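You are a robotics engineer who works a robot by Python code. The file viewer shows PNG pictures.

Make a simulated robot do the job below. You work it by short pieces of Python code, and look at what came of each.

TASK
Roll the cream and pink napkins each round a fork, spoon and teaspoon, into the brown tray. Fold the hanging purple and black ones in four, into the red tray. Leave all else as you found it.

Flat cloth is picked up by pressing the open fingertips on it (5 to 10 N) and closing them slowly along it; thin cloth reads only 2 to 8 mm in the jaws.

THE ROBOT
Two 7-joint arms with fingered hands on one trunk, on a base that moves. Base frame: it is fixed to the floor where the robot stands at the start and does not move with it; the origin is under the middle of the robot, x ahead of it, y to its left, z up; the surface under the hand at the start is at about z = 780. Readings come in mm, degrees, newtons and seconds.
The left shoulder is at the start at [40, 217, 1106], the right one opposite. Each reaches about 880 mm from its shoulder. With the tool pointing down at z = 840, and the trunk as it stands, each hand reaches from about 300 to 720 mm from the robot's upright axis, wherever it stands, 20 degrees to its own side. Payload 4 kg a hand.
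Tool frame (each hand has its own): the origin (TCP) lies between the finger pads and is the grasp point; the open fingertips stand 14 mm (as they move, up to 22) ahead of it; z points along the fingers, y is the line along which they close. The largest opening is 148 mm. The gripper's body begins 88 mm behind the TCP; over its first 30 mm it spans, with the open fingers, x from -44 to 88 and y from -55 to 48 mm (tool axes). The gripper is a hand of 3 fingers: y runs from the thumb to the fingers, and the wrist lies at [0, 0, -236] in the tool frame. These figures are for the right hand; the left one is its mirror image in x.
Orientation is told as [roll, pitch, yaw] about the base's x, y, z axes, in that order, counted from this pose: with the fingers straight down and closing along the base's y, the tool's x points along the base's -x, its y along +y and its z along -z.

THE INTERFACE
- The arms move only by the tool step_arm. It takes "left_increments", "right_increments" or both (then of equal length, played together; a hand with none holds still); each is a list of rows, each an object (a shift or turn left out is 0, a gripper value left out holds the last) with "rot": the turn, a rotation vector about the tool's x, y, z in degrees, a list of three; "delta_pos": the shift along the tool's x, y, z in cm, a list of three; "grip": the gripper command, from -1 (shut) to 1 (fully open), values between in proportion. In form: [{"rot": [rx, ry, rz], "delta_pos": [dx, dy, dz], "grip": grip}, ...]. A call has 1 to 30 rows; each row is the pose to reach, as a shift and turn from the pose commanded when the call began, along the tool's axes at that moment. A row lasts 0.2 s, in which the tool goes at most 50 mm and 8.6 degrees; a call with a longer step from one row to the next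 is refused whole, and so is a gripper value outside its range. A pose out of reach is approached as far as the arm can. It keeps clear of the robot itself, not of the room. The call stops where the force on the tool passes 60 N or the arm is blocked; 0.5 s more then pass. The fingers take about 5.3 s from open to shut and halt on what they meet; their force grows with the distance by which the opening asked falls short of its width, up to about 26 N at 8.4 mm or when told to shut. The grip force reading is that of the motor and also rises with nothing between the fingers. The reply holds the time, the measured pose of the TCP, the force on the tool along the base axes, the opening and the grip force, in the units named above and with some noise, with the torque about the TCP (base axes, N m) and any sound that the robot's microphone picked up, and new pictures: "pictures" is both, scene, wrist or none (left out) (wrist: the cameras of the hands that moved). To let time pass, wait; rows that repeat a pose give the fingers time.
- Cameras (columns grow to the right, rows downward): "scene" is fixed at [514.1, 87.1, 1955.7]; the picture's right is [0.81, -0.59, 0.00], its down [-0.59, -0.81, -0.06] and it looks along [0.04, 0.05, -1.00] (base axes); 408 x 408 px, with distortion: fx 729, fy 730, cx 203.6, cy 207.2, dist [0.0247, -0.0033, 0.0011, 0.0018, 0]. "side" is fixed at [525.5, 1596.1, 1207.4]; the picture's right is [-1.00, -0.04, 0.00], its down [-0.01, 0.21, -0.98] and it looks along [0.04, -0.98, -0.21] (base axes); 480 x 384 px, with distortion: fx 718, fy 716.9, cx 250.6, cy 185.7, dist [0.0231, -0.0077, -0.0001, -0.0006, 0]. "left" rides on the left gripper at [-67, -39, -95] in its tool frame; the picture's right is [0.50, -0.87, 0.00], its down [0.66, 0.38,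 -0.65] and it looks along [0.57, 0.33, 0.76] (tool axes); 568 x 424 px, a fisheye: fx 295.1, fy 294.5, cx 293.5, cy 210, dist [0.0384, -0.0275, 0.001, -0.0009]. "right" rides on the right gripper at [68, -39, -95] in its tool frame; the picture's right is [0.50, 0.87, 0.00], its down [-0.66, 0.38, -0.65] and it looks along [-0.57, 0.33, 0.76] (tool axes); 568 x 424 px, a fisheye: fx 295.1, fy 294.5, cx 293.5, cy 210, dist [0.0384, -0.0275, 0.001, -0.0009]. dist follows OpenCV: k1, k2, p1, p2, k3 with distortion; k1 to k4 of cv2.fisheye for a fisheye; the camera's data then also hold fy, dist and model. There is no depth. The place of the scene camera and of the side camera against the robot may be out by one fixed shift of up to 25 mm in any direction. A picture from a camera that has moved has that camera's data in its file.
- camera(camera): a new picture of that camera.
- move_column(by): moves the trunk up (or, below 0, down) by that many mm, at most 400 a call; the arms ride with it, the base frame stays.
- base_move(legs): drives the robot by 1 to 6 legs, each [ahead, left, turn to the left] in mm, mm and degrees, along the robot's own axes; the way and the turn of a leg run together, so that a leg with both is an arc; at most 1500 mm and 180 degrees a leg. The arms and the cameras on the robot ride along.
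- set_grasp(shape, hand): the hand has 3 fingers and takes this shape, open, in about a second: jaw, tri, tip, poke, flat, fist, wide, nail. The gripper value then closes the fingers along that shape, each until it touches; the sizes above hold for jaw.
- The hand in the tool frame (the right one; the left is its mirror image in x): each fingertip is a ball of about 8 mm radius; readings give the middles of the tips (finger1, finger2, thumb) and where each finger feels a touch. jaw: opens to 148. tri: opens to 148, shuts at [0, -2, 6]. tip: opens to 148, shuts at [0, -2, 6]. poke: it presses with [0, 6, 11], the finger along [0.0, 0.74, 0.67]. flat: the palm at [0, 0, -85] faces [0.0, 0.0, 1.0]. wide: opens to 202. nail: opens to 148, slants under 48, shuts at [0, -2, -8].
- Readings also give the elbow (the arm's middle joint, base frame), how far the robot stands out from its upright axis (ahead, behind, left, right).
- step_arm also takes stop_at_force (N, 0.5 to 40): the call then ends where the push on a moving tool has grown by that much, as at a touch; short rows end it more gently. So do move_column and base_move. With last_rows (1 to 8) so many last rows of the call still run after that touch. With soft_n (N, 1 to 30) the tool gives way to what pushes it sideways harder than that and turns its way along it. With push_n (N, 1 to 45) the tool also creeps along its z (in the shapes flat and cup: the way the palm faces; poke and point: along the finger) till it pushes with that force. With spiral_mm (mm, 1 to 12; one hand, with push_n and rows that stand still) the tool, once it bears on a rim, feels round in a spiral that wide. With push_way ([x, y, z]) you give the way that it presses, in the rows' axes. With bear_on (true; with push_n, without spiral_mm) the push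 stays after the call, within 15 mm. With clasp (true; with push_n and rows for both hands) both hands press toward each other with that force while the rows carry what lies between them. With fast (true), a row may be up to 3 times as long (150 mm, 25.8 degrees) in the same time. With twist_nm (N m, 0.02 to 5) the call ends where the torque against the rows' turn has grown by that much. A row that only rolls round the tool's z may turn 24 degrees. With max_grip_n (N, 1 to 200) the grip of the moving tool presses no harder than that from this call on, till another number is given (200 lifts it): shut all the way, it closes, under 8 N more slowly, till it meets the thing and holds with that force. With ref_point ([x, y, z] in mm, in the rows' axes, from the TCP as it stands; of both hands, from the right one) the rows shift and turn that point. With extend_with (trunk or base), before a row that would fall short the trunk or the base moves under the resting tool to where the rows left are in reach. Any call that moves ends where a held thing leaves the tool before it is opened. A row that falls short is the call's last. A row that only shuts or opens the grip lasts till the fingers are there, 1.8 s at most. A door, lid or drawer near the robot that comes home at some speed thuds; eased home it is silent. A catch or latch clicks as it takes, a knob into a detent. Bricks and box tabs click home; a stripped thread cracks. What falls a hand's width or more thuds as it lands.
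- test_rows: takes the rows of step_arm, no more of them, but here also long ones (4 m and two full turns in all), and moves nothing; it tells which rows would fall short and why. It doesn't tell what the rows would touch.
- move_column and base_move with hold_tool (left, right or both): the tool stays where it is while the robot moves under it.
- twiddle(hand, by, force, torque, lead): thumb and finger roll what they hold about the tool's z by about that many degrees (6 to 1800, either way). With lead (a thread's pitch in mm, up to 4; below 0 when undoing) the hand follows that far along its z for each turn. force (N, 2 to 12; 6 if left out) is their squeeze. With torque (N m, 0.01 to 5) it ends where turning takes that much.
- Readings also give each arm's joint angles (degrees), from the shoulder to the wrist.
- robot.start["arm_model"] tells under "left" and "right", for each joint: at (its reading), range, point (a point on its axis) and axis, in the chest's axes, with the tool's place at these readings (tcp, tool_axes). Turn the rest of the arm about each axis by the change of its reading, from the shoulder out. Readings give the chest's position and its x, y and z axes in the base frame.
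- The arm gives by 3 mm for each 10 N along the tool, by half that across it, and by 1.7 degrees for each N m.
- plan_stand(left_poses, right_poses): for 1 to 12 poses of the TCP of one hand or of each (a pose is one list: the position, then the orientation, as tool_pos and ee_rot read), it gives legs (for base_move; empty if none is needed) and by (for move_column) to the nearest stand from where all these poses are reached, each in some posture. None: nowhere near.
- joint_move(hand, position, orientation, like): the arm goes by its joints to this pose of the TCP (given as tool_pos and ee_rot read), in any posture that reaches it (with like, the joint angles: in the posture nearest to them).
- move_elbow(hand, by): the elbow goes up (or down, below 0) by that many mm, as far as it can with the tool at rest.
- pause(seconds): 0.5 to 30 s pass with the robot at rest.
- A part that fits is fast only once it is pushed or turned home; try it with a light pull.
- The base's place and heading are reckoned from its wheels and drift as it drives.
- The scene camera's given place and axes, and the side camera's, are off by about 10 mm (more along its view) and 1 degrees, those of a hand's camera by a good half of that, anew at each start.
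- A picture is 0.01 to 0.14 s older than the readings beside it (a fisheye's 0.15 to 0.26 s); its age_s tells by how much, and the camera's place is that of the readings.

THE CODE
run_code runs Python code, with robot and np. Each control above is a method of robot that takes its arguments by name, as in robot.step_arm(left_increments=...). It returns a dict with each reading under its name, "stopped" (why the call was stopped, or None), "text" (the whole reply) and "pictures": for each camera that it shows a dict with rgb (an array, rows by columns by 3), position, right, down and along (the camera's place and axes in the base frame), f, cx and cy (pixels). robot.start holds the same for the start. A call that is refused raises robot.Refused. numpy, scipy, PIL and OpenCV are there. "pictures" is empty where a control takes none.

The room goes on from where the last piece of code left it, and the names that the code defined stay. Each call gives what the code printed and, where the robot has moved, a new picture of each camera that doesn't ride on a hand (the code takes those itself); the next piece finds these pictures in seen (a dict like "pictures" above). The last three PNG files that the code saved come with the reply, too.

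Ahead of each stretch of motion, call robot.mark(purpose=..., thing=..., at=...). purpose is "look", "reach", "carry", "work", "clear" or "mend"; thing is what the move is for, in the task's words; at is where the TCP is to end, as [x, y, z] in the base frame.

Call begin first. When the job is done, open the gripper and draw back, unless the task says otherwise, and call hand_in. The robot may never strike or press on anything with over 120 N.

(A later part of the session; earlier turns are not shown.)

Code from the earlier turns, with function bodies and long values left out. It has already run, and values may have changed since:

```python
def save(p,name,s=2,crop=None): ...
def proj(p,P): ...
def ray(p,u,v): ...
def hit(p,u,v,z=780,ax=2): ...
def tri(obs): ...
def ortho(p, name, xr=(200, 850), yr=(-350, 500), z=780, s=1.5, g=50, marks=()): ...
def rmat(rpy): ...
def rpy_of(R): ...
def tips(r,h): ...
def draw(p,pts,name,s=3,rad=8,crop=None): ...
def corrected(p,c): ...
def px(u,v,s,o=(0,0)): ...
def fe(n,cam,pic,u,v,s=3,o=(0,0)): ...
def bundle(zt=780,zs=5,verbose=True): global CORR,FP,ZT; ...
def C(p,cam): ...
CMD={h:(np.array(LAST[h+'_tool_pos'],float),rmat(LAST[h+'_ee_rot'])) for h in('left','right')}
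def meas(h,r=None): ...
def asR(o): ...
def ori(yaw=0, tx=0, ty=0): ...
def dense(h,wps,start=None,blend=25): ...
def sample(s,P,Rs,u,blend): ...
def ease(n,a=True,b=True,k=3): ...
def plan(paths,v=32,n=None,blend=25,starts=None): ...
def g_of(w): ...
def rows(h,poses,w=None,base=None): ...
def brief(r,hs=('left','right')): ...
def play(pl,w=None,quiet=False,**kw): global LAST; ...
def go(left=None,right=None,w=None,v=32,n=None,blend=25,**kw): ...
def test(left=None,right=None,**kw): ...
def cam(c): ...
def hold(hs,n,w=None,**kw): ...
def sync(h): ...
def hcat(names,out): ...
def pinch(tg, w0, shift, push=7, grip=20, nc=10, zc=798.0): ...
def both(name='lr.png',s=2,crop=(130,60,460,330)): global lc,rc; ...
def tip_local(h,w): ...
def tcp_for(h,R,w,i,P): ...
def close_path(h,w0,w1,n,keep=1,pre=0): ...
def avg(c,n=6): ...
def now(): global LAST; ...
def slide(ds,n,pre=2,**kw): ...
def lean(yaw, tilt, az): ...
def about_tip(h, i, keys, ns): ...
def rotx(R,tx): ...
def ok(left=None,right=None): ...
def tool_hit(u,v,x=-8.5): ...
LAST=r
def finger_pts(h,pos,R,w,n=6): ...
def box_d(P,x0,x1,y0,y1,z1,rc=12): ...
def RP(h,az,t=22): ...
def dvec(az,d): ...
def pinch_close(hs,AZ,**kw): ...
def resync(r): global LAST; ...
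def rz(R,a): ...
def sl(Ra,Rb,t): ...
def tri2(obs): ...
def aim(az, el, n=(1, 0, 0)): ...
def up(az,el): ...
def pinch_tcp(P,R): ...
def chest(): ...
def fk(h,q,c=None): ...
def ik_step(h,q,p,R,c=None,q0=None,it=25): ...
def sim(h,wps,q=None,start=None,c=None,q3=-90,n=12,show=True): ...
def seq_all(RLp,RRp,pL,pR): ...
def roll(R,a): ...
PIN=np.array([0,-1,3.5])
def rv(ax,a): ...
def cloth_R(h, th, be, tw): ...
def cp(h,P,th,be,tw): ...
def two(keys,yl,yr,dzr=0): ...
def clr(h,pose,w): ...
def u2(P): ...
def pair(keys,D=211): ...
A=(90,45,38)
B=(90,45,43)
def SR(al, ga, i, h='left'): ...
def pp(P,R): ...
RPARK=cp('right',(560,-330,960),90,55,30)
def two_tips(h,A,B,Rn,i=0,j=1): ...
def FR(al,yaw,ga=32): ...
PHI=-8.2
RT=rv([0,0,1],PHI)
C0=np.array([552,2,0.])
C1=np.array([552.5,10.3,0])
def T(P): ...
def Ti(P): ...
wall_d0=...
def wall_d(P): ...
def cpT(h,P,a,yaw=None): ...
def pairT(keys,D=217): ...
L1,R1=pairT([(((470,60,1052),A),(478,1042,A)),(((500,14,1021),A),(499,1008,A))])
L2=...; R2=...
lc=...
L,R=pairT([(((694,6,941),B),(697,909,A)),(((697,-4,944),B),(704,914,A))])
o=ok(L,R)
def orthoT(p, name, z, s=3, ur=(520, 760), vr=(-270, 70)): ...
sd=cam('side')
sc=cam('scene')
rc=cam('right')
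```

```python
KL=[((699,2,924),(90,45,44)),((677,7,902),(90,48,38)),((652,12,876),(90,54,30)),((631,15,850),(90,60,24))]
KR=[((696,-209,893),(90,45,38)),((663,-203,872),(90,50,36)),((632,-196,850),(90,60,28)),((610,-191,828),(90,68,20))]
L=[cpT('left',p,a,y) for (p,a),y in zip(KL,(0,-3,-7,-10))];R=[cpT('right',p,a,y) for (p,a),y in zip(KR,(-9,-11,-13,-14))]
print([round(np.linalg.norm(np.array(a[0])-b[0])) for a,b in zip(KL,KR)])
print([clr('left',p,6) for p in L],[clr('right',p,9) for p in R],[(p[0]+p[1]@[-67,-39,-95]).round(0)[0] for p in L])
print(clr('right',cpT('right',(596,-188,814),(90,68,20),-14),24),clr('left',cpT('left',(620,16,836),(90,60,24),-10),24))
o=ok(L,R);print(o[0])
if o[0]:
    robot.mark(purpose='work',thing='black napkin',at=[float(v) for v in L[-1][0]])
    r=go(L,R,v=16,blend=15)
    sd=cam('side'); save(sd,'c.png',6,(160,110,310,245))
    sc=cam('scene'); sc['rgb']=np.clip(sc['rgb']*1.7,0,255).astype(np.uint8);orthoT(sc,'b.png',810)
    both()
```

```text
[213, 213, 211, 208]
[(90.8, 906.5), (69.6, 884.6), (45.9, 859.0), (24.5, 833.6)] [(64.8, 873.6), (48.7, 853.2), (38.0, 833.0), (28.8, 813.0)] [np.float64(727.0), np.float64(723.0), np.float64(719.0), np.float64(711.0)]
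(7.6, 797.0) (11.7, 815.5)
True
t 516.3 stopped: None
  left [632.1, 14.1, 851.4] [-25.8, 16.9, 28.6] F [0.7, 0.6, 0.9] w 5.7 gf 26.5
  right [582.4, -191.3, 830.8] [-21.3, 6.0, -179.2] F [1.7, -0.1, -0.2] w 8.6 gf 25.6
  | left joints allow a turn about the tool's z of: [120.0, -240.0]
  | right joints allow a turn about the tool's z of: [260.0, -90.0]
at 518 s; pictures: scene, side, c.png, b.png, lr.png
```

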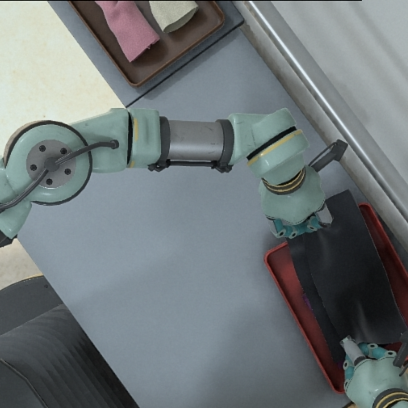

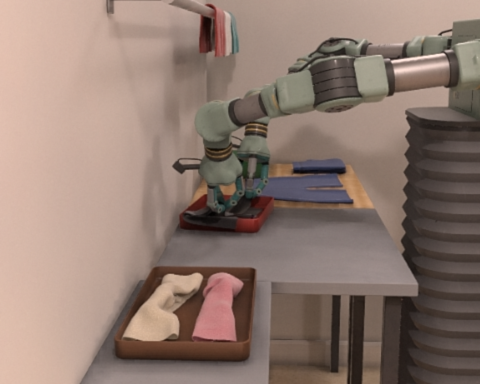

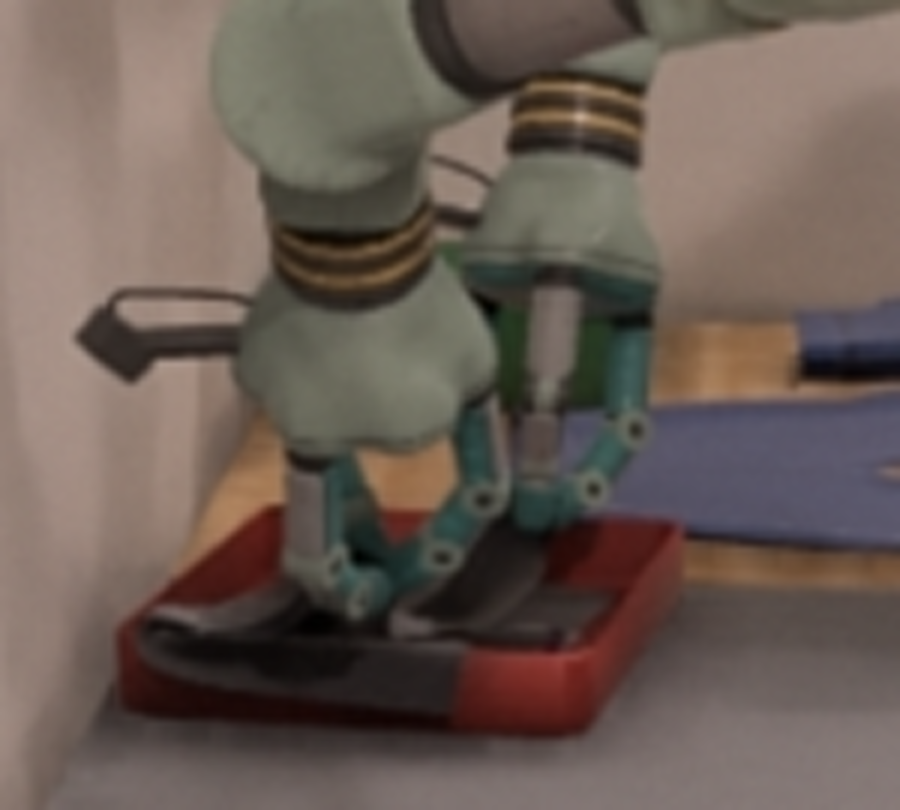

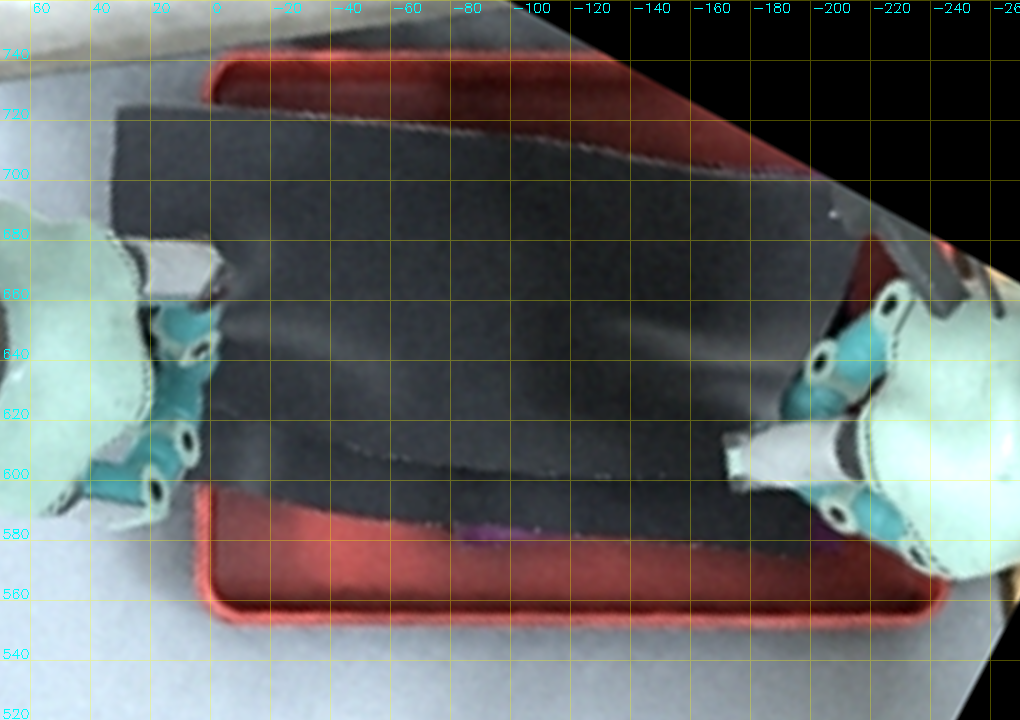

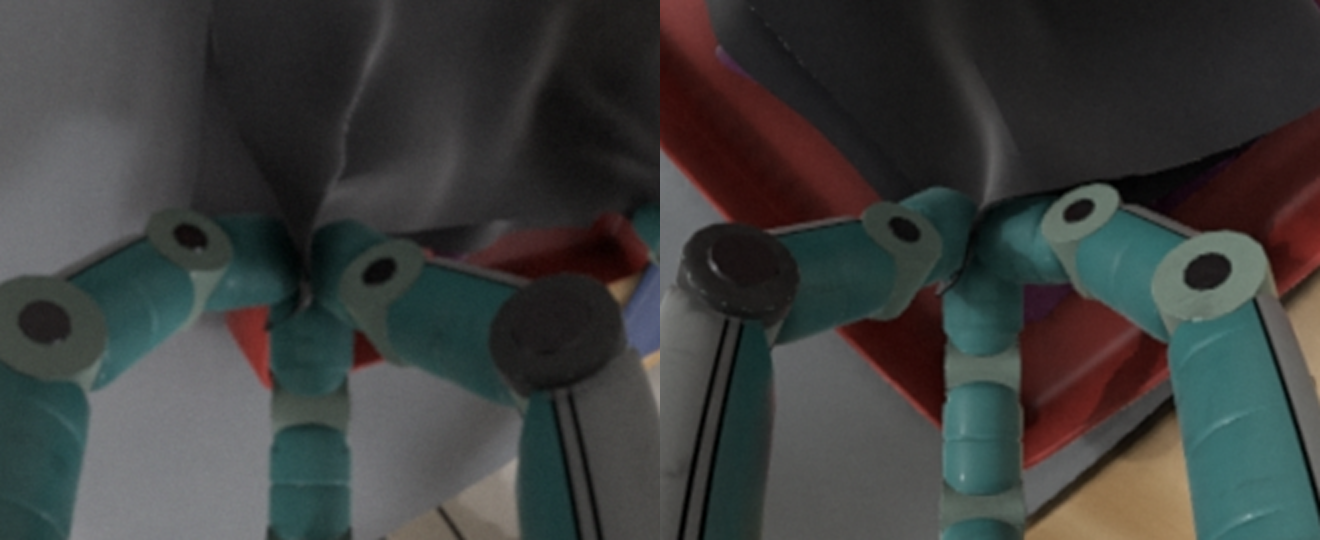

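```python
Lf=cpT('left',(618,16,838),(90,60,24),-10);Rf=cpT('right',(595,-188,816),(90,68,20),-14)
robot.mark(purpose='work',thing='black napkin',at=[float(v) for v in Rf[0]])
r=go([Lf],[Rf],v=10)
pl_,Rl=CMD['left'];pr,Rr=CMD['right']
dl=[(-1,0,1),(-1,0,2),(-2,1,3),(-2,2,4),(-2,3,4),(-2,10,5),(-2,20,6),(-2,30,8),(-2,36,9)]
dr=[(0,0,1),(-1,0,2),(-1,0,3),(-2,0,4),(-2,0,5),(-3,-3,11),(-5,-7,21),(-7,-11,31),(-8,-13,37)]
wl=[6,12,18,24,26,28,32,36,40];wr=[8,13,17,21,23,24,26,28,30]
PL=[(pl_+RT@np.array(d,float),Rl) for d in dl];PR=[(pr+RT@np.array(d,float),Rr) for d in dr]
print([clr('left',p,w)[0] for p,w in zip(PL,wl)],[clr('right',p,w) for p,w in zip(PR,wr)])
robot.mark(purpose='clear',thing='black napkin',at=[float(v) for v in PR[-1][0]])
r=play({'left':PL,'right':PR},{'left':wl,'right':wr})
sd=cam('side'); save(sd,'c.png',7,(160,150,290,245))
sc=cam('scene'); sc['rgb']=np.clip(sc['rgb']*1.7,0,255).astype(np.uint8);orthoT(sc,'b.png',805)
both()
```

```text
t 520.2 stopped: None
  left [619.8, 16.7, 839.5] [-25.7, 17.0, 28.6] F [1.3, 0.5, 1.0] w 5.5 gf 26.1
  right [567.8, -185.8, 818.6] [-21.2, 6.0, -179.2] F [1.8, -0.3, -0.2] w 8.6 gf 26.0
  | left joints allow a turn about the tool's z of: [120.0, -240.0]
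  | right joints allow a turn about the tool's z of: [260.0, -100.0]
[14.8, 15.6, 16.8, 18.0, 18.4, 23.0, 30.4, 37.5, 41.8] [(13.4, 802.2), (11.9, 802.5), (11.4, 803.0), (9.6, 803.4), (9.4, 804.1), (11.1, 810.0), (13.5, 819.7), (18.5, 829.5), (22.5, 835.2)]
t 522.5 stopped: None
  left [622.8, 52.4, 848.3] [-25.8, 16.9, 28.6] F [0.7, 0.1, 0.9] w 38.5 gf 0.0
  right [557.8, -198.1, 855.9] [-21.2, 6.0, -179.2] F [1.4, 0.3, -1.0] w 29.6 gf 0.0
  | left joints allow a turn about the tool's z of: [120.0, -240.0]
  | right joints allow a turn about the tool's z of: [250.0, -100.0]
at 523 s; pictures: scene, side, c.png, b.png, lr.png
```

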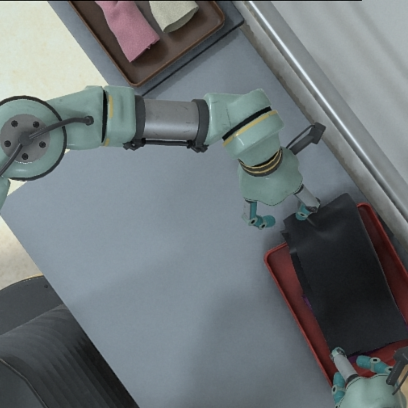

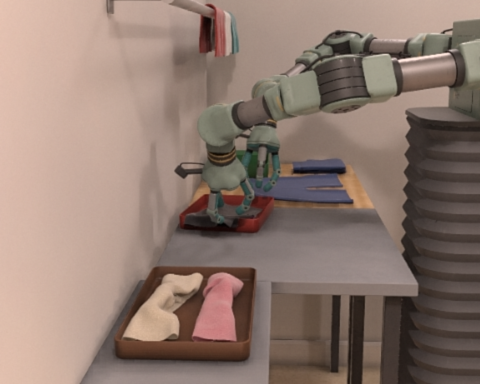

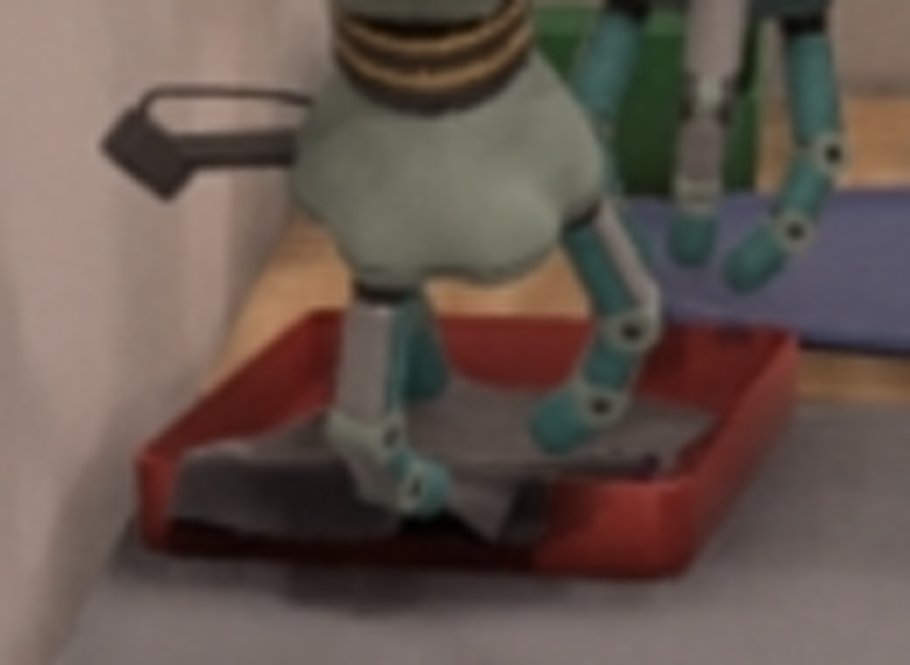

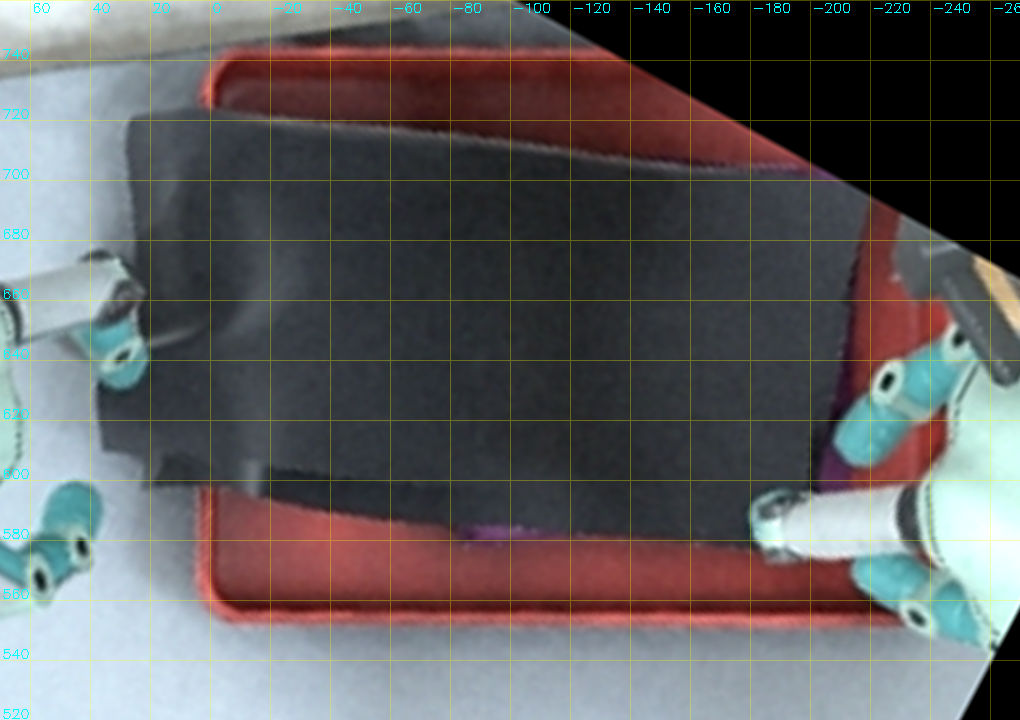

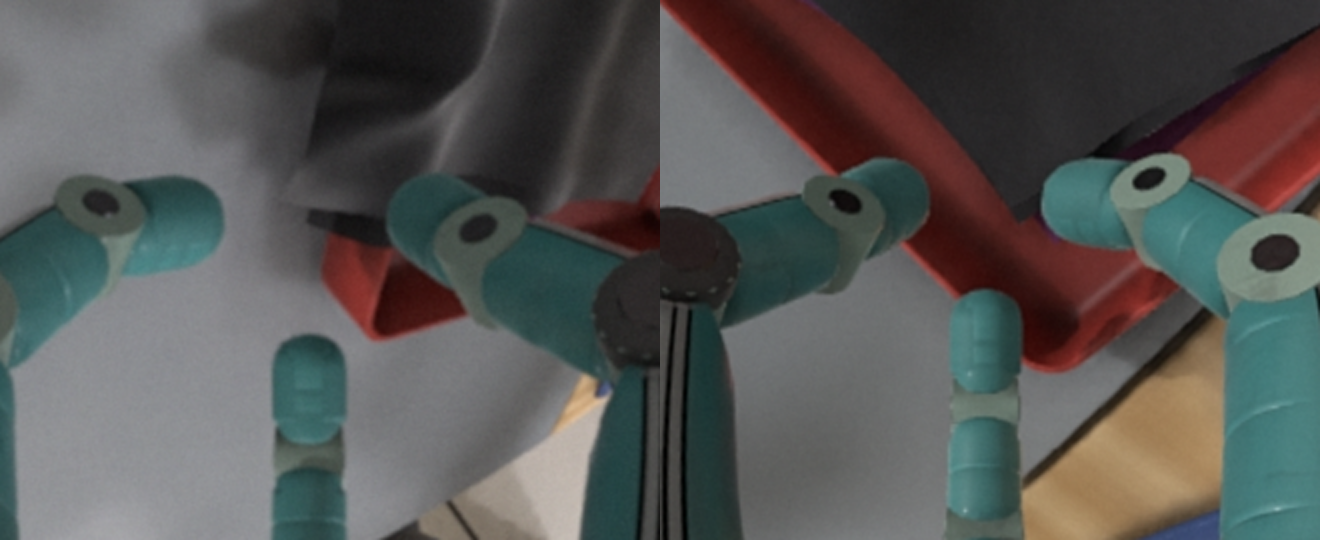

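```python
def TT(A_,B_,al,ga,yaw=PHI): return two_tips('left',T(A_),T(B_),FR(al,yaw,ga))
p1,w1=TT((659,50,797),(633,1,835),50,32)
Lw=[(p1[0]+[-6,6,14],sl(CMD['left'][1],p1[1],.75)),p1]
Rw=[(CMD['right'][0]+[-5,-45,50],sl(CMD['right'][1],RPARK[1],.4)),RPARK]
print(w1,clr('left',Lw[0],56),clr('left',p1,w1),ok(Lw,Rw)[0])
robot.mark(purpose='reach',thing='black napkin',at=[float(v) for v in p1[0]])
r=go(Lw,Rw,w={'left':w1,'right':44},v=26)
print(Ti(tips(LAST,'left')))
def bright(p,k=1.8):
    q=dict(p);q['rgb']=np.clip(p['rgb']*k,0,255).astype(np.uint8);return q
sc=cam('scene'); orthoT(bright(sc),'b.png',802)
sd=cam('side'); save(bright(sd),'c.png',10,(175,185,280,245))
lc=cam('left');save(bright(lc,1.6),'a.png',2)
```

```text
62.2401957751267 (22.4, 806.8) (10.0, 788.0) True
t 525.8 stopped: None
  left [660.9, 23.8, 829.6] [-50.5, 34.9, 53.8] F [1.8, 0.8, 2.0] w 61.1 gf 0.1
  right [558.9, -333.1, 961.9] [-32.6, 17.1, -172.2] F [2.4, 0.9, -1.7] w 42.9 gf 0.0
  | left joints allow a turn about the tool's z of: [150.0, -280.0]
  | right joints allow a turn about the tool's z of: [300.0, -50.0]
[[6.58130605e+02 4.98829679e+01 7.94637996e+02]
 [6.32446335e+02 4.97680674e-02 8.33655691e+02]
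 [6.90916017e+02 3.06280777e+01 8.51756609e+02]]
at 526 s; pictures: scene, side, b.png, c.png, a.png
```

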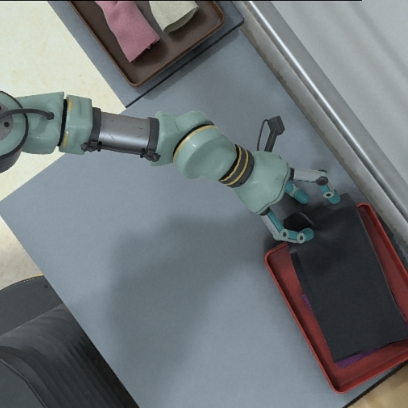

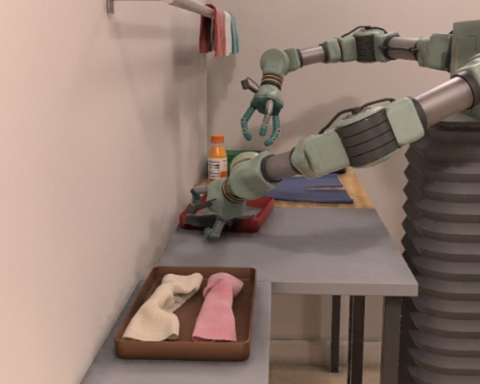

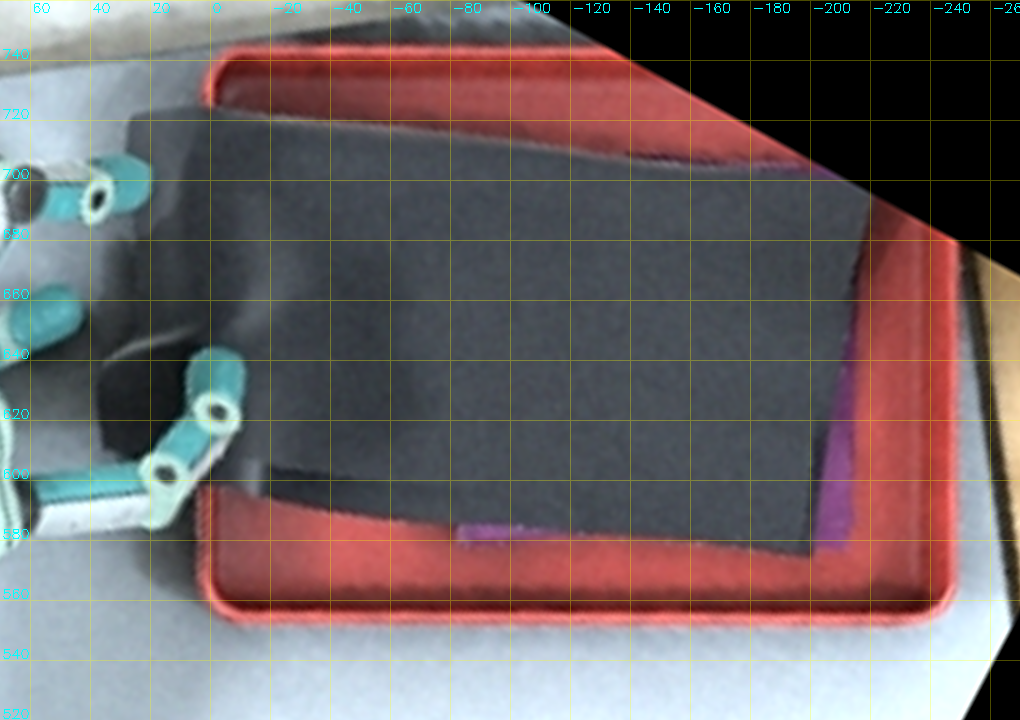

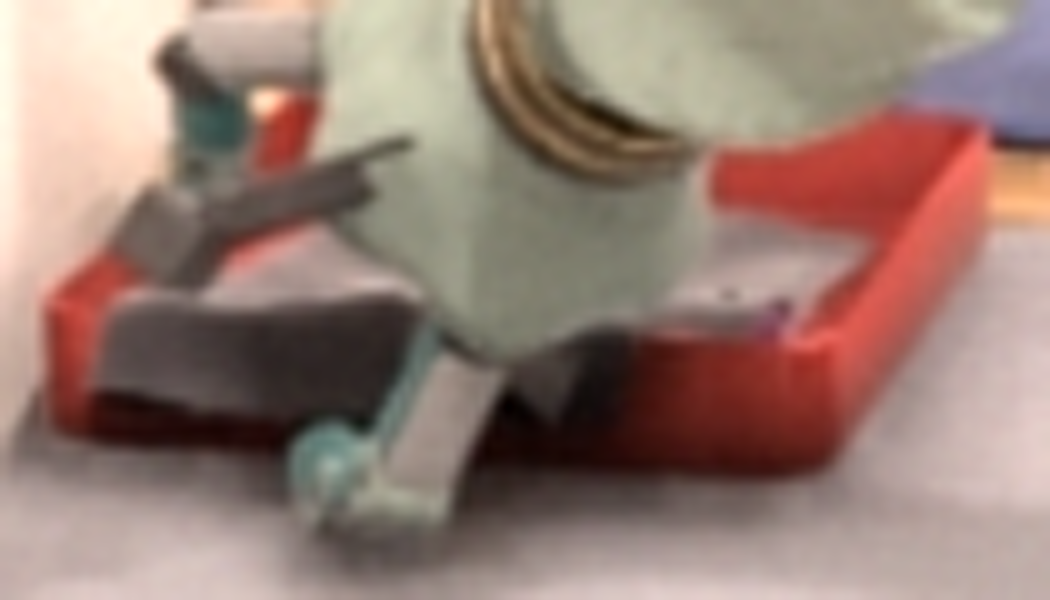

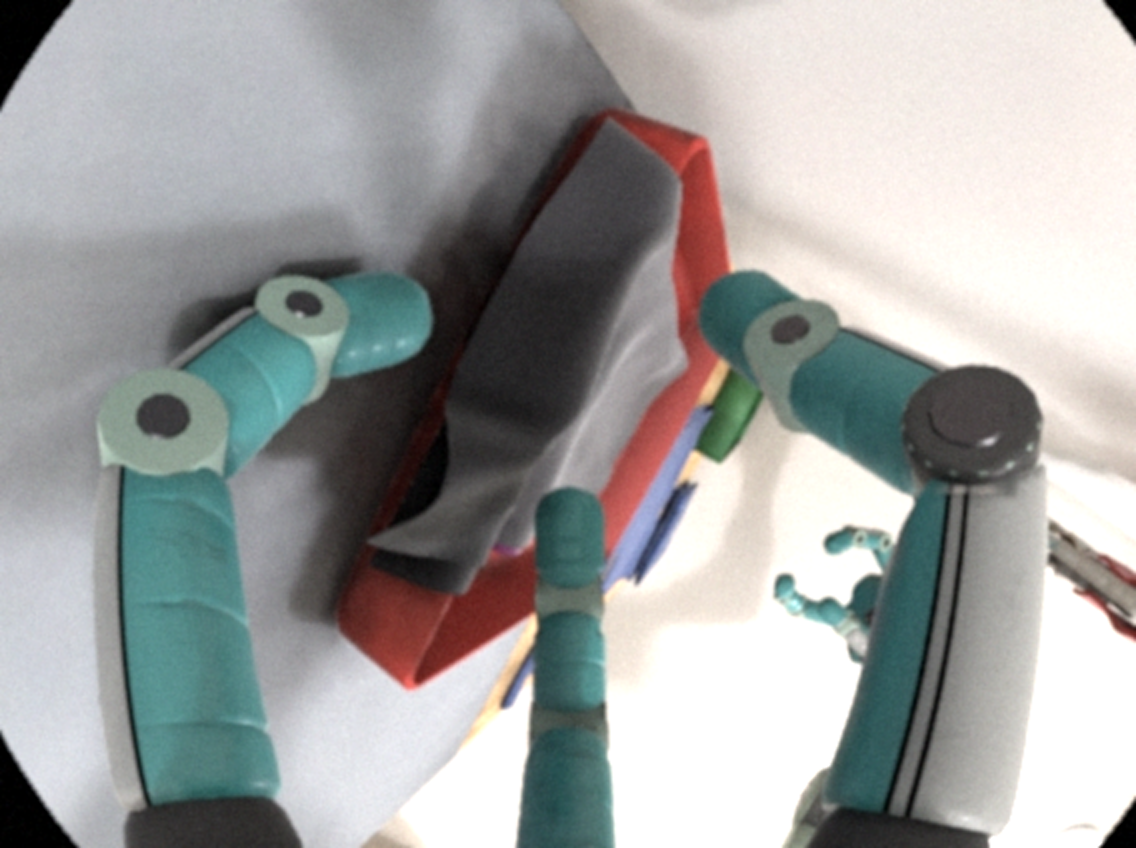

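```python
def atv(p,uv,v):
    o=Ti(p['position']);d=ray(p,*uv)@RT;return (o+d*(v-o[1])/d[1]).round(0).tolist()
for uv in [(610,120),(540,212),(500,290),(465,350),(445,405),(415,475),(370,565)]:
    print(uv,[atv(lc,px(*uv,2),v) for v in (16,20,24,28)])
for uv in [(92,388),(200,410),(290,420),(380,425),(600,428)]:
    print(uv,[atv(sd,px(*uv,10,(175,185)),v) for v in (20,)])
K=[((659,42,793),(633,-10,830),46,32),((659,35,791),(633,-16,826),43,33),((658,28,790),(633,-22,822),41,34),((658,21,790),(634,-26,820),41,35),((657,16,790),(634,-27,820),42,36),((657,13,791),(635,-26,821),43,36),((657,13,798),(636,-23,827),44,36),((657,13,806),(638,-19,833),44,35),((657,13,813),(640,-15,837),44,34)]
PS=[];WS=[]
for k in K:
    p,w=TT(*k);PS.append(p);WS.append(w);F=finger_pts('left',p[0],p[1],w);dd=wall_d(F)-9
    print(round(w,1),[round(dd[i*18:(i+1)*18].min(),1) for i in range(3)],round(F[1:18,2].min()-9,1),p[1][:,2].round(2),Ti(p[0]+p[1]@tip_local('left',w)[2]).round(0))
```

```text
(610, 120) [[725.0, 16.0, 798.0], [723.0, 20.0, 800.0], [721.0, 24.0, 803.0], [720.0, 28.0, 805.0]]
(540, 212) [[696.0, 16.0, 794.0], [695.0, 20.0, 797.0], [694.0, 24.0, 799.0], [693.0, 28.0, 801.0]]
(500, 290) [[675.0, 16.0, 795.0], [674.0, 20.0, 797.0], [674.0, 24.0, 800.0], [674.0, 28.0, 802.0]]
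(465, 350) [[658.0, 16.0, 794.0], [658.0, 20.0, 796.0], [658.0, 24.0, 799.0], [659.0, 28.0, 801.0]]
(445, 405) [[644.0, 16.0, 796.0], [644.0, 20.0, 798.0], [645.0, 24.0, 801.0], [646.0, 28.0, 803.0]]
(415, 475) [[625.0, 16.0, 797.0], [626.0, 20.0, 799.0], [627.0, 24.0, 802.0], [629.0, 28.0, 804.0]]
(370, 565) [[597.0, 16.0, 796.0], [599.0, 20.0, 799.0], [601.0, 24.0, 801.0], [603.0, 28.0, 803.0]]
(92, 388) [[723.0, 20.0, 800.0]]
(200, 410) [[697.0, 20.0, 796.0]]
(290, 420) [[676.0, 20.0, 794.0]]
(380, 425) [[655.0, 20.0, 794.0]]
(600, 428) [[603.0, 20.0, 796.0]]
64.2 [np.float64(31.0), np.float64(6.7), np.float64(28.5)] 785.1 [ 0.41 -0.72 -0.56] [692.  20. 849.]
62.1 [np.float64(24.0), np.float64(7.4), np.float64(22.1)] 783.1 [ 0.41 -0.71 -0.57] [691.  12. 845.]
59.0 [np.float64(17.0), np.float64(10.5), np.float64(17.1)] 782.2 [ 0.42 -0.7  -0.58] [688.   5. 842.]
54.7 [np.float64(10.0), np.float64(13.0), np.float64(14.6)] 782.1 [ 0.43 -0.7  -0.57] [686.  -1. 840.]
50.7 [np.float64(5.0), np.float64(13.5), np.float64(12.8)] 781.8 [ 0.43 -0.73 -0.54] [683.  -2. 838.]
46.8 [np.float64(2.0), np.float64(12.9), np.float64(11.6)] 782.6 [ 0.41 -0.75 -0.51] [681.  -3. 837.]
43.2 [np.float64(2.0), np.float64(13.7), np.float64(16.3)] 789.5 [ 0.41 -0.77 -0.5 ] [680.  -1. 841.]
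37.7 [np.float64(2.0), np.float64(14.3), np.float64(20.0)] 797.4 [ 0.39 -0.78 -0.5 ] [678.   0. 845.]
31.5 [np.float64(2.0), np.float64(15.2), np.float64(22.2)] 804.4 [ 0.37 -0.78 -0.5 ] [676.   2. 847.]
at 526 s; pictures: none, as the robot has not moved
```

```python
K=[((659,46,794),(633,-8,832),47,32),((659,42,793),(633,-17,827),43,32),((659,40,792),(633,-24,820),39,32),((659,39,791),(633,-27,813),35,32),((659,38,790.5),(633,-28,807),32,32)]
PS=[];WS=[]
for k in K:
    p,w=TT(*k);PS.append(p);WS.append(w);print(round(w,1),clr('left',p,w))
print(ok(PS)[0])
robot.mark(purpose='reach',thing='black napkin',at=[float(v) for v in PS[-1][0]])
r=play({'left':PS},{'left':WS})
print(Ti(tips(LAST,'left')).round(1))
sc=cam('scene'); orthoT(bright(sc),'b.png',802)
sd=cam('side'); save(bright(sd),'c.png',10,(175,185,280,245))
lc=cam('left');save(bright(lc,1.6),'a.png',2)
```

```text
66.5 (7.8, 785.0)
68.8 (8.8, 784.0)
70.7 (12.1, 783.0)
70.4 (13.4, 782.0)
68.7 (13.8, 781.5)
True
t 527.9 stopped: None
  left [658.0, -3.1, 815.9] [-41.1, 13.2, 60.4] F [1.3, 0.8, 2.0] w 68.9 gf 0.0
  | left joints allow a turn about the tool's z of: [140.0, -310.0]
[[658.8  37.5 789.7]
 [632.6 -29.9 806.4]
 [694.   -5.4 838.9]]
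at 528 s; pictures: scene, side, b.png, c.png, a.png
```

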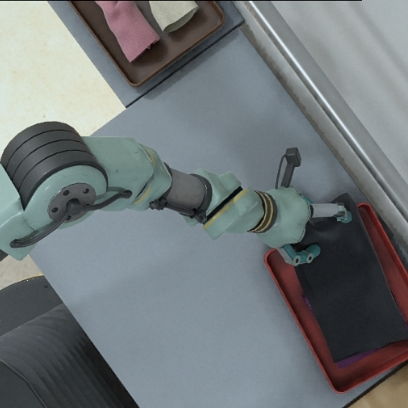

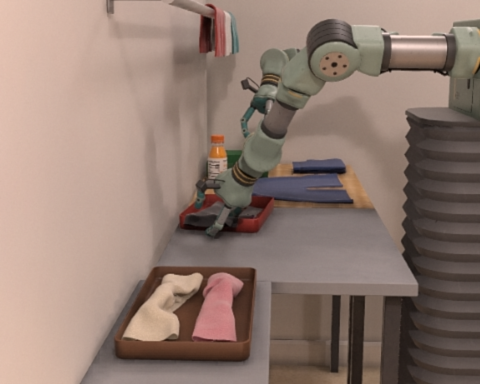

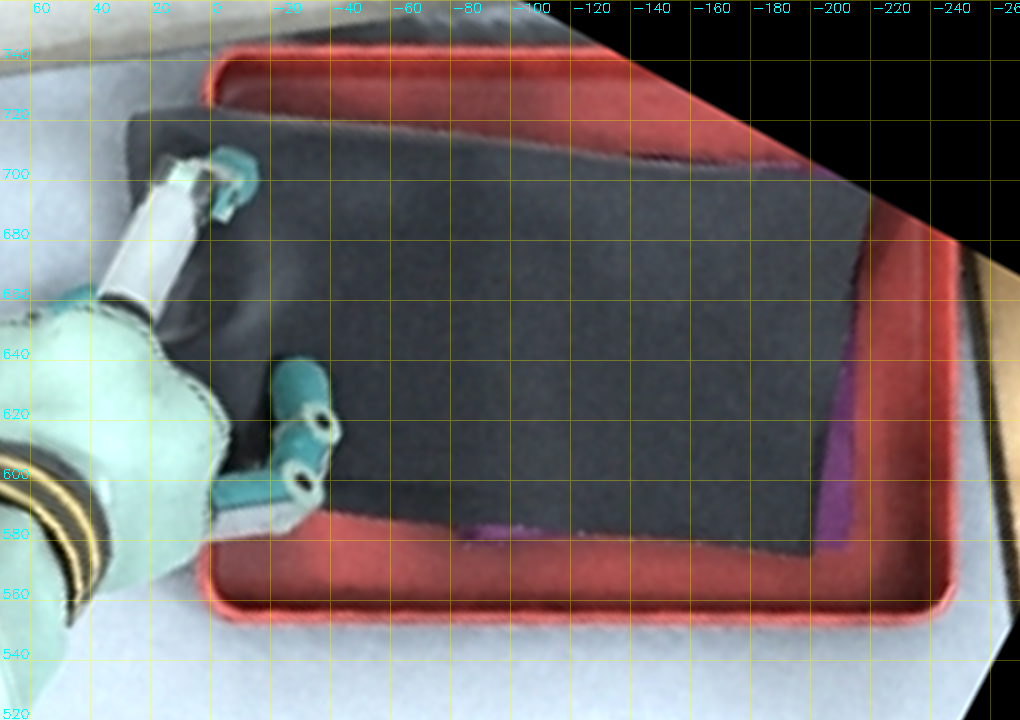

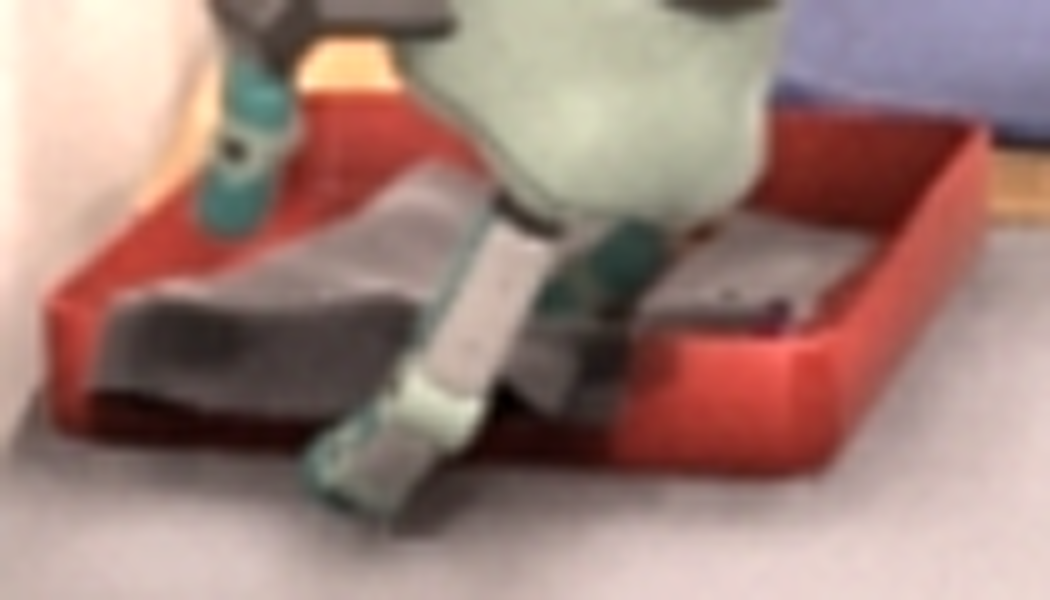

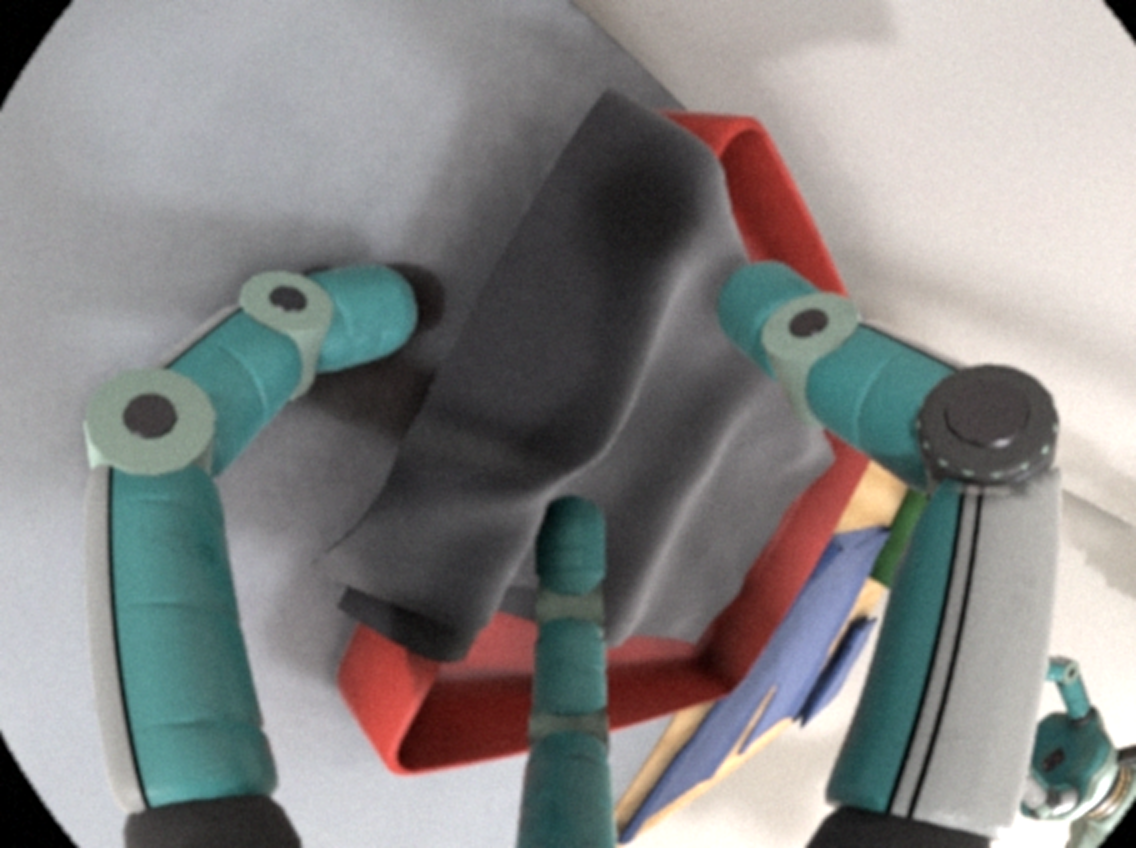

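```python
for uv in [(608,90),(540,190),(490,275),(462,325),(435,375),(405,440),(338,605)]:
    print(uv,[atv(lc,px(*uv,2),v) for v in (16,20,24,28)])
print(Ti(lc['position']),LAST['left_joint angles'])
```

```text
(608, 90) [[728.0, 16.0, 790.0], [725.0, 20.0, 796.0], [721.0, 24.0, 801.0], [718.0, 28.0, 807.0]]
(540, 190) [[699.0, 16.0, 788.0], [697.0, 20.0, 794.0], [695.0, 24.0, 799.0], [693.0, 28.0, 805.0]]
(490, 275) [[677.0, 16.0, 788.0], [676.0, 20.0, 794.0], [676.0, 24.0, 799.0], [675.0, 28.0, 805.0]]
(462, 325) [[665.0, 16.0, 788.0], [665.0, 20.0, 793.0], [664.0, 24.0, 799.0], [664.0, 28.0, 805.0]]
(435, 375) [[652.0, 16.0, 788.0], [653.0, 20.0, 793.0], [653.0, 24.0, 799.0], [654.0, 28.0, 804.0]]
(405, 440) [[637.0, 16.0, 789.0], [638.0, 20.0, 794.0], [639.0, 24.0, 800.0], [641.0, 28.0, 805.0]]
(338, 605) [[595.0, 16.0, 792.0], [599.0, 20.0, 798.0], [602.0, 24.0, 803.0], [606.0, 28.0, 808.0]]
[662.89219311  91.5383322  892.93457636] [96.8, 6.1, -148.0, 76.7, -8.1, -8.1, -22.6]
at 528 s; pictures: none, as the robot has not moved
```

```python
K=[((659,32,790.3),(634,-29,808),33,32),((659,26,790.3),(635,-29,810),35,33),((659,20,790.3),(636,-29,812),37,34),((659,15,790.3),(637,-29,815),39,34),((659,12.5,791),(638,-29,818),41,34),((659,12.5,797),(638,-27,824),42,34),((659,12.5,804),(639,-23,830),43,34),((659,12.5,811),(641,-18,834),44,34)]
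PS=[];WS=[]
for k in K:
    p,w=TT(*k);PS.append(p);WS.append(w);F=finger_pts('left',p[0],p[1],w);dd=wall_d(F)-9
    print(round(w,1),[float(round(dd[i*18:(i+1)*18].min(),1)) for i in range(3)],round(F[1:18,2].min()-9,1))
KF=[((657,-18,862),38,-9),((653,-50,886),30,-11),((648,-86,894),22,-13),((644,-122,882),14,-15),((641,-148,860),6,-16),((639,-164,840),-4,-17)]
WF=[pp(T(P),FR(a,y)) for P,a,y in KF]
print(ok(PS+WF))
robot.mark(purpose='reach',thing='black napkin',at=[float(v) for v in PS[-1][0]])
r=play({'left':PS},{'left':WS})
print(Ti(tips(LAST,'left')).round(1),LAST['left_joint angles'])
sc=cam('scene'); orthoT(bright(sc),'b.png',812)
sd=cam('side'); save(bright(sd),'c.png',10,(175,185,280,245))
lc=cam('left');save(bright(lc,1.8),'a.png',4,(140,60,400,350))
```

```text
63.4 [21.0, 14.6, 12.4] 783.4
57.5 [15.0, 14.3, 11.4] 783.2
51.9 [9.0, 13.9, 10.3] 782.8
48.2 [4.0, 14.1, 9.5] 782.5
46.7 [1.5, 14.9, 9.9] 783.0
44.9 [1.5, 15.8, 14.9] 788.9
40.4 [1.5, 15.4, 19.1] 795.7
33.4 [1.5, 14.4, 21.4] 802.5
(True, 'every row is in reach\nleft fingertips at the last pose, as now bent (base frame): [[628.0, -126.0, 842.0], [580.0, -177.0, 818.0], [639.0, -198.0, 857.0]]')
t 530.0 stopped: None
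  left [655.2, -4.9, 832.7] [-50.8, 33.4, 51.6] F [1.3, 1.1, 1.6] w 30.4 gf 0.1
  | left joints allow a turn about the tool's z of: [160.0, -280.0]
[[657.5  12.  812.7]
 [643.3 -15.9 832.9]
 [676.1  -1.1 845.2]] [77.4, 23.2, -112.3, 69.1, -19.2, 13.9, -46.4]
at 530 s; pictures: scene, side, b.png, c.png, a.png
```

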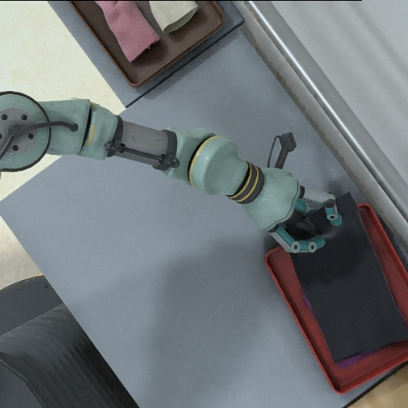

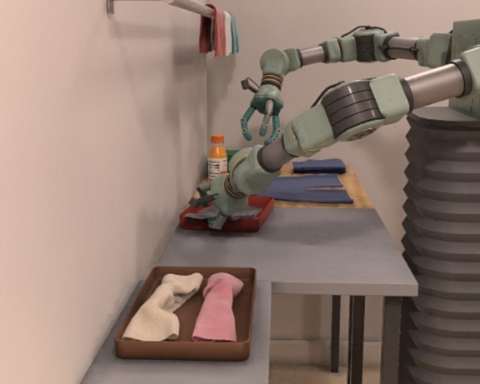

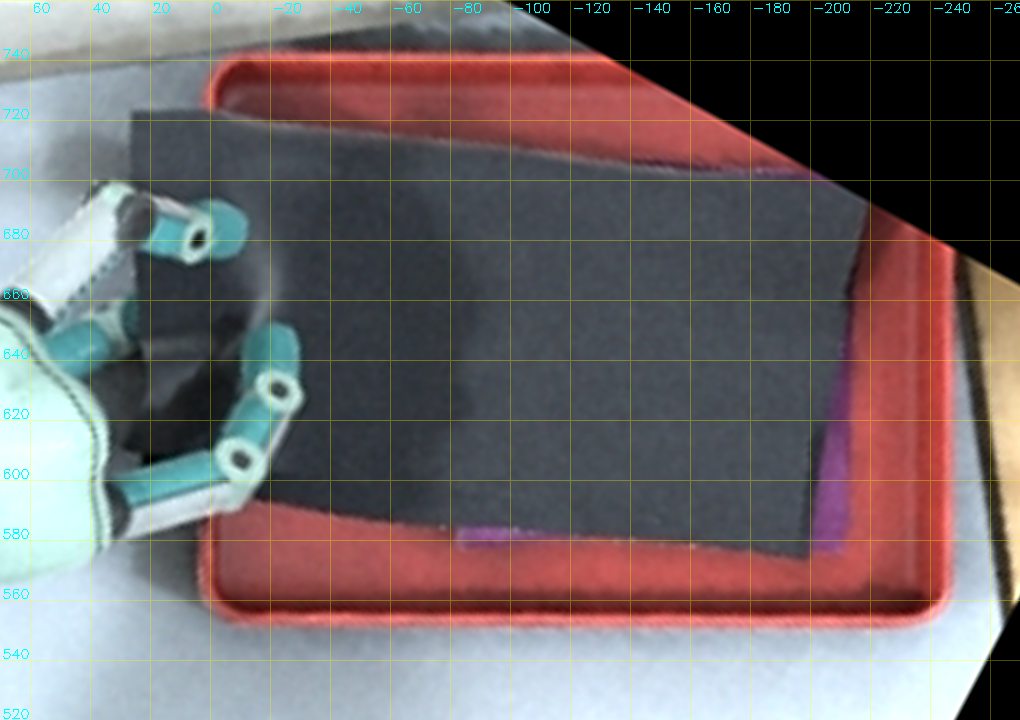

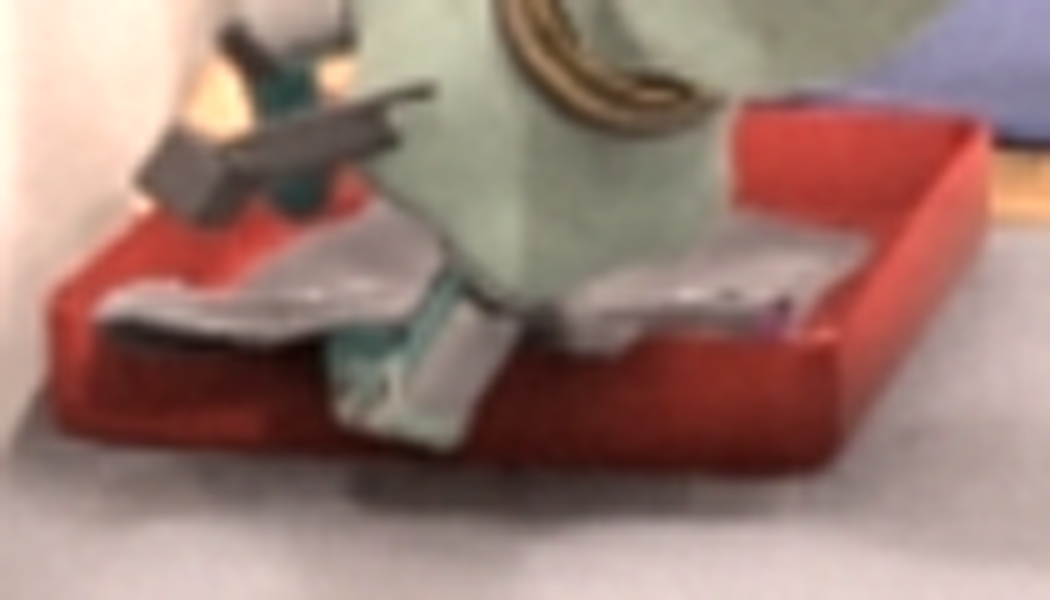

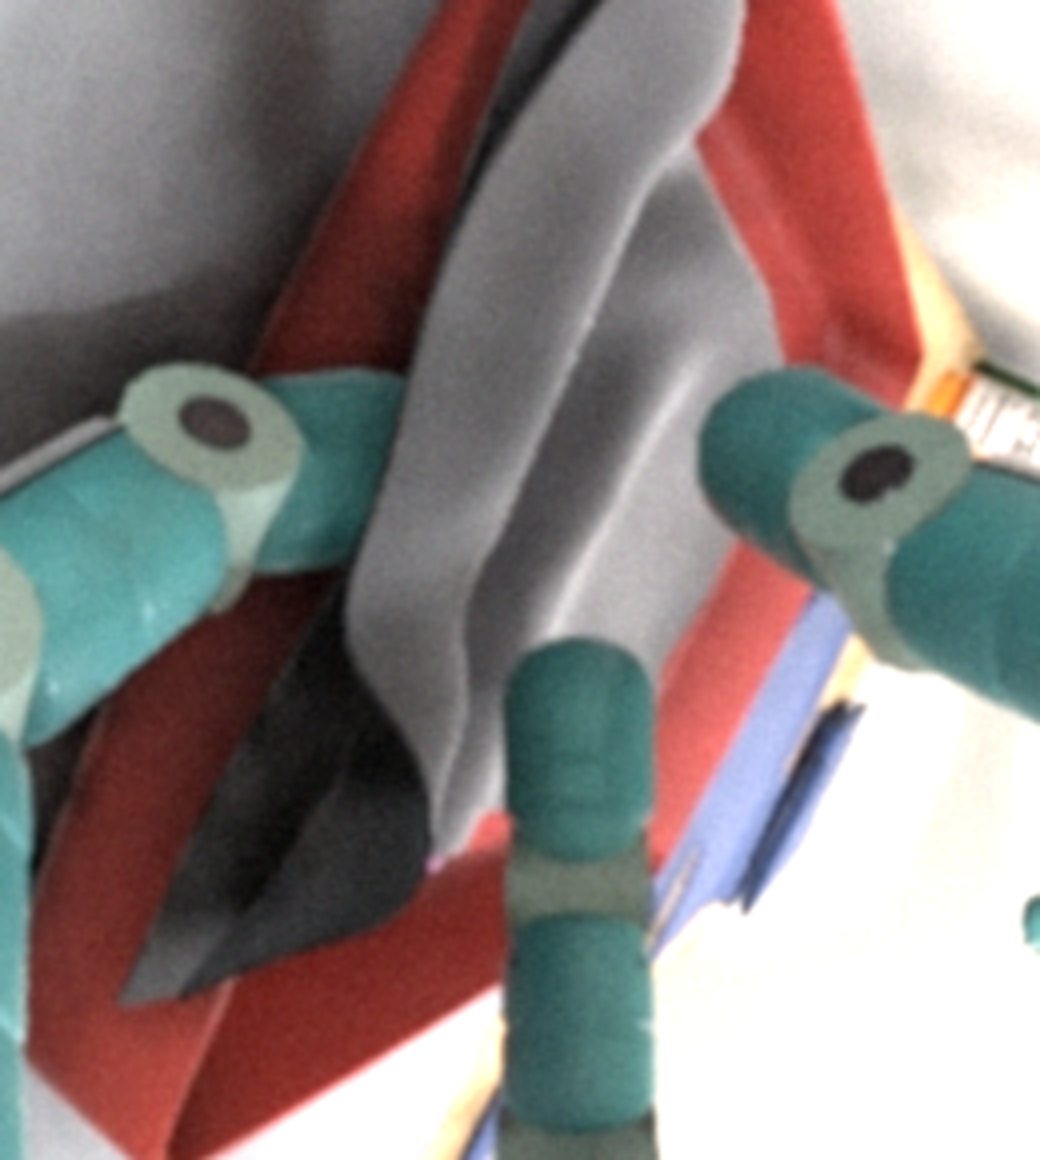

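```python
P=tips(LAST,'left')[0];Rn=CMD['left'][1]
ps,ws=about_tip('left',0,[(P,Rn,31),(T([658,12,820]),FR(44,PHI,33),22),(T([658,10.5,825]),FR(44,PHI,32),0)],[3,6])
print([clr('left',p,w)[0] for p,w in zip(ps,ws)],ok(ps+WF)[0])
robot.mark(purpose='reach',thing='black napkin',at=[float(v) for v in ps[-1][0]])
r=play({'left':ps+[ps[-1]]*2},{'left':ws+[0,0]},max_grip_n=26)
print(Ti(tips(LAST,'left')).round(1),LAST['left_joint angles'])
sc=cam('scene'); orthoT(bright(sc),'b.png',812)
lc=cam('left');save(bright(lc,1.8),'a.png',4,(140,60,400,350))
```

```text
[1.0, 1.1, 1.8, 1.9, 2.1, 2.3, 2.6, 3.0, 3.4] True
t 533.6 stopped: None
  left [654.7, 1.6, 833.2] [-47.8, 24.4, 54.4] F [1.1, 0.1, 1.8] w 0.0 gf 26.0
  | left joints allow a turn about the tool's z of: [180.0, -300.0]
[[6.571e+02 1.380e+01 8.223e+02]
 [6.532e+02 6.000e-01 8.277e+02]
 [6.606e+02 4.200e+00 8.332e+02]] [86.4, 20.4, -126.0, 75.3, -16.4, 2.3, -38.0]
at 534 s; pictures: scene, side, b.png, a.png
```

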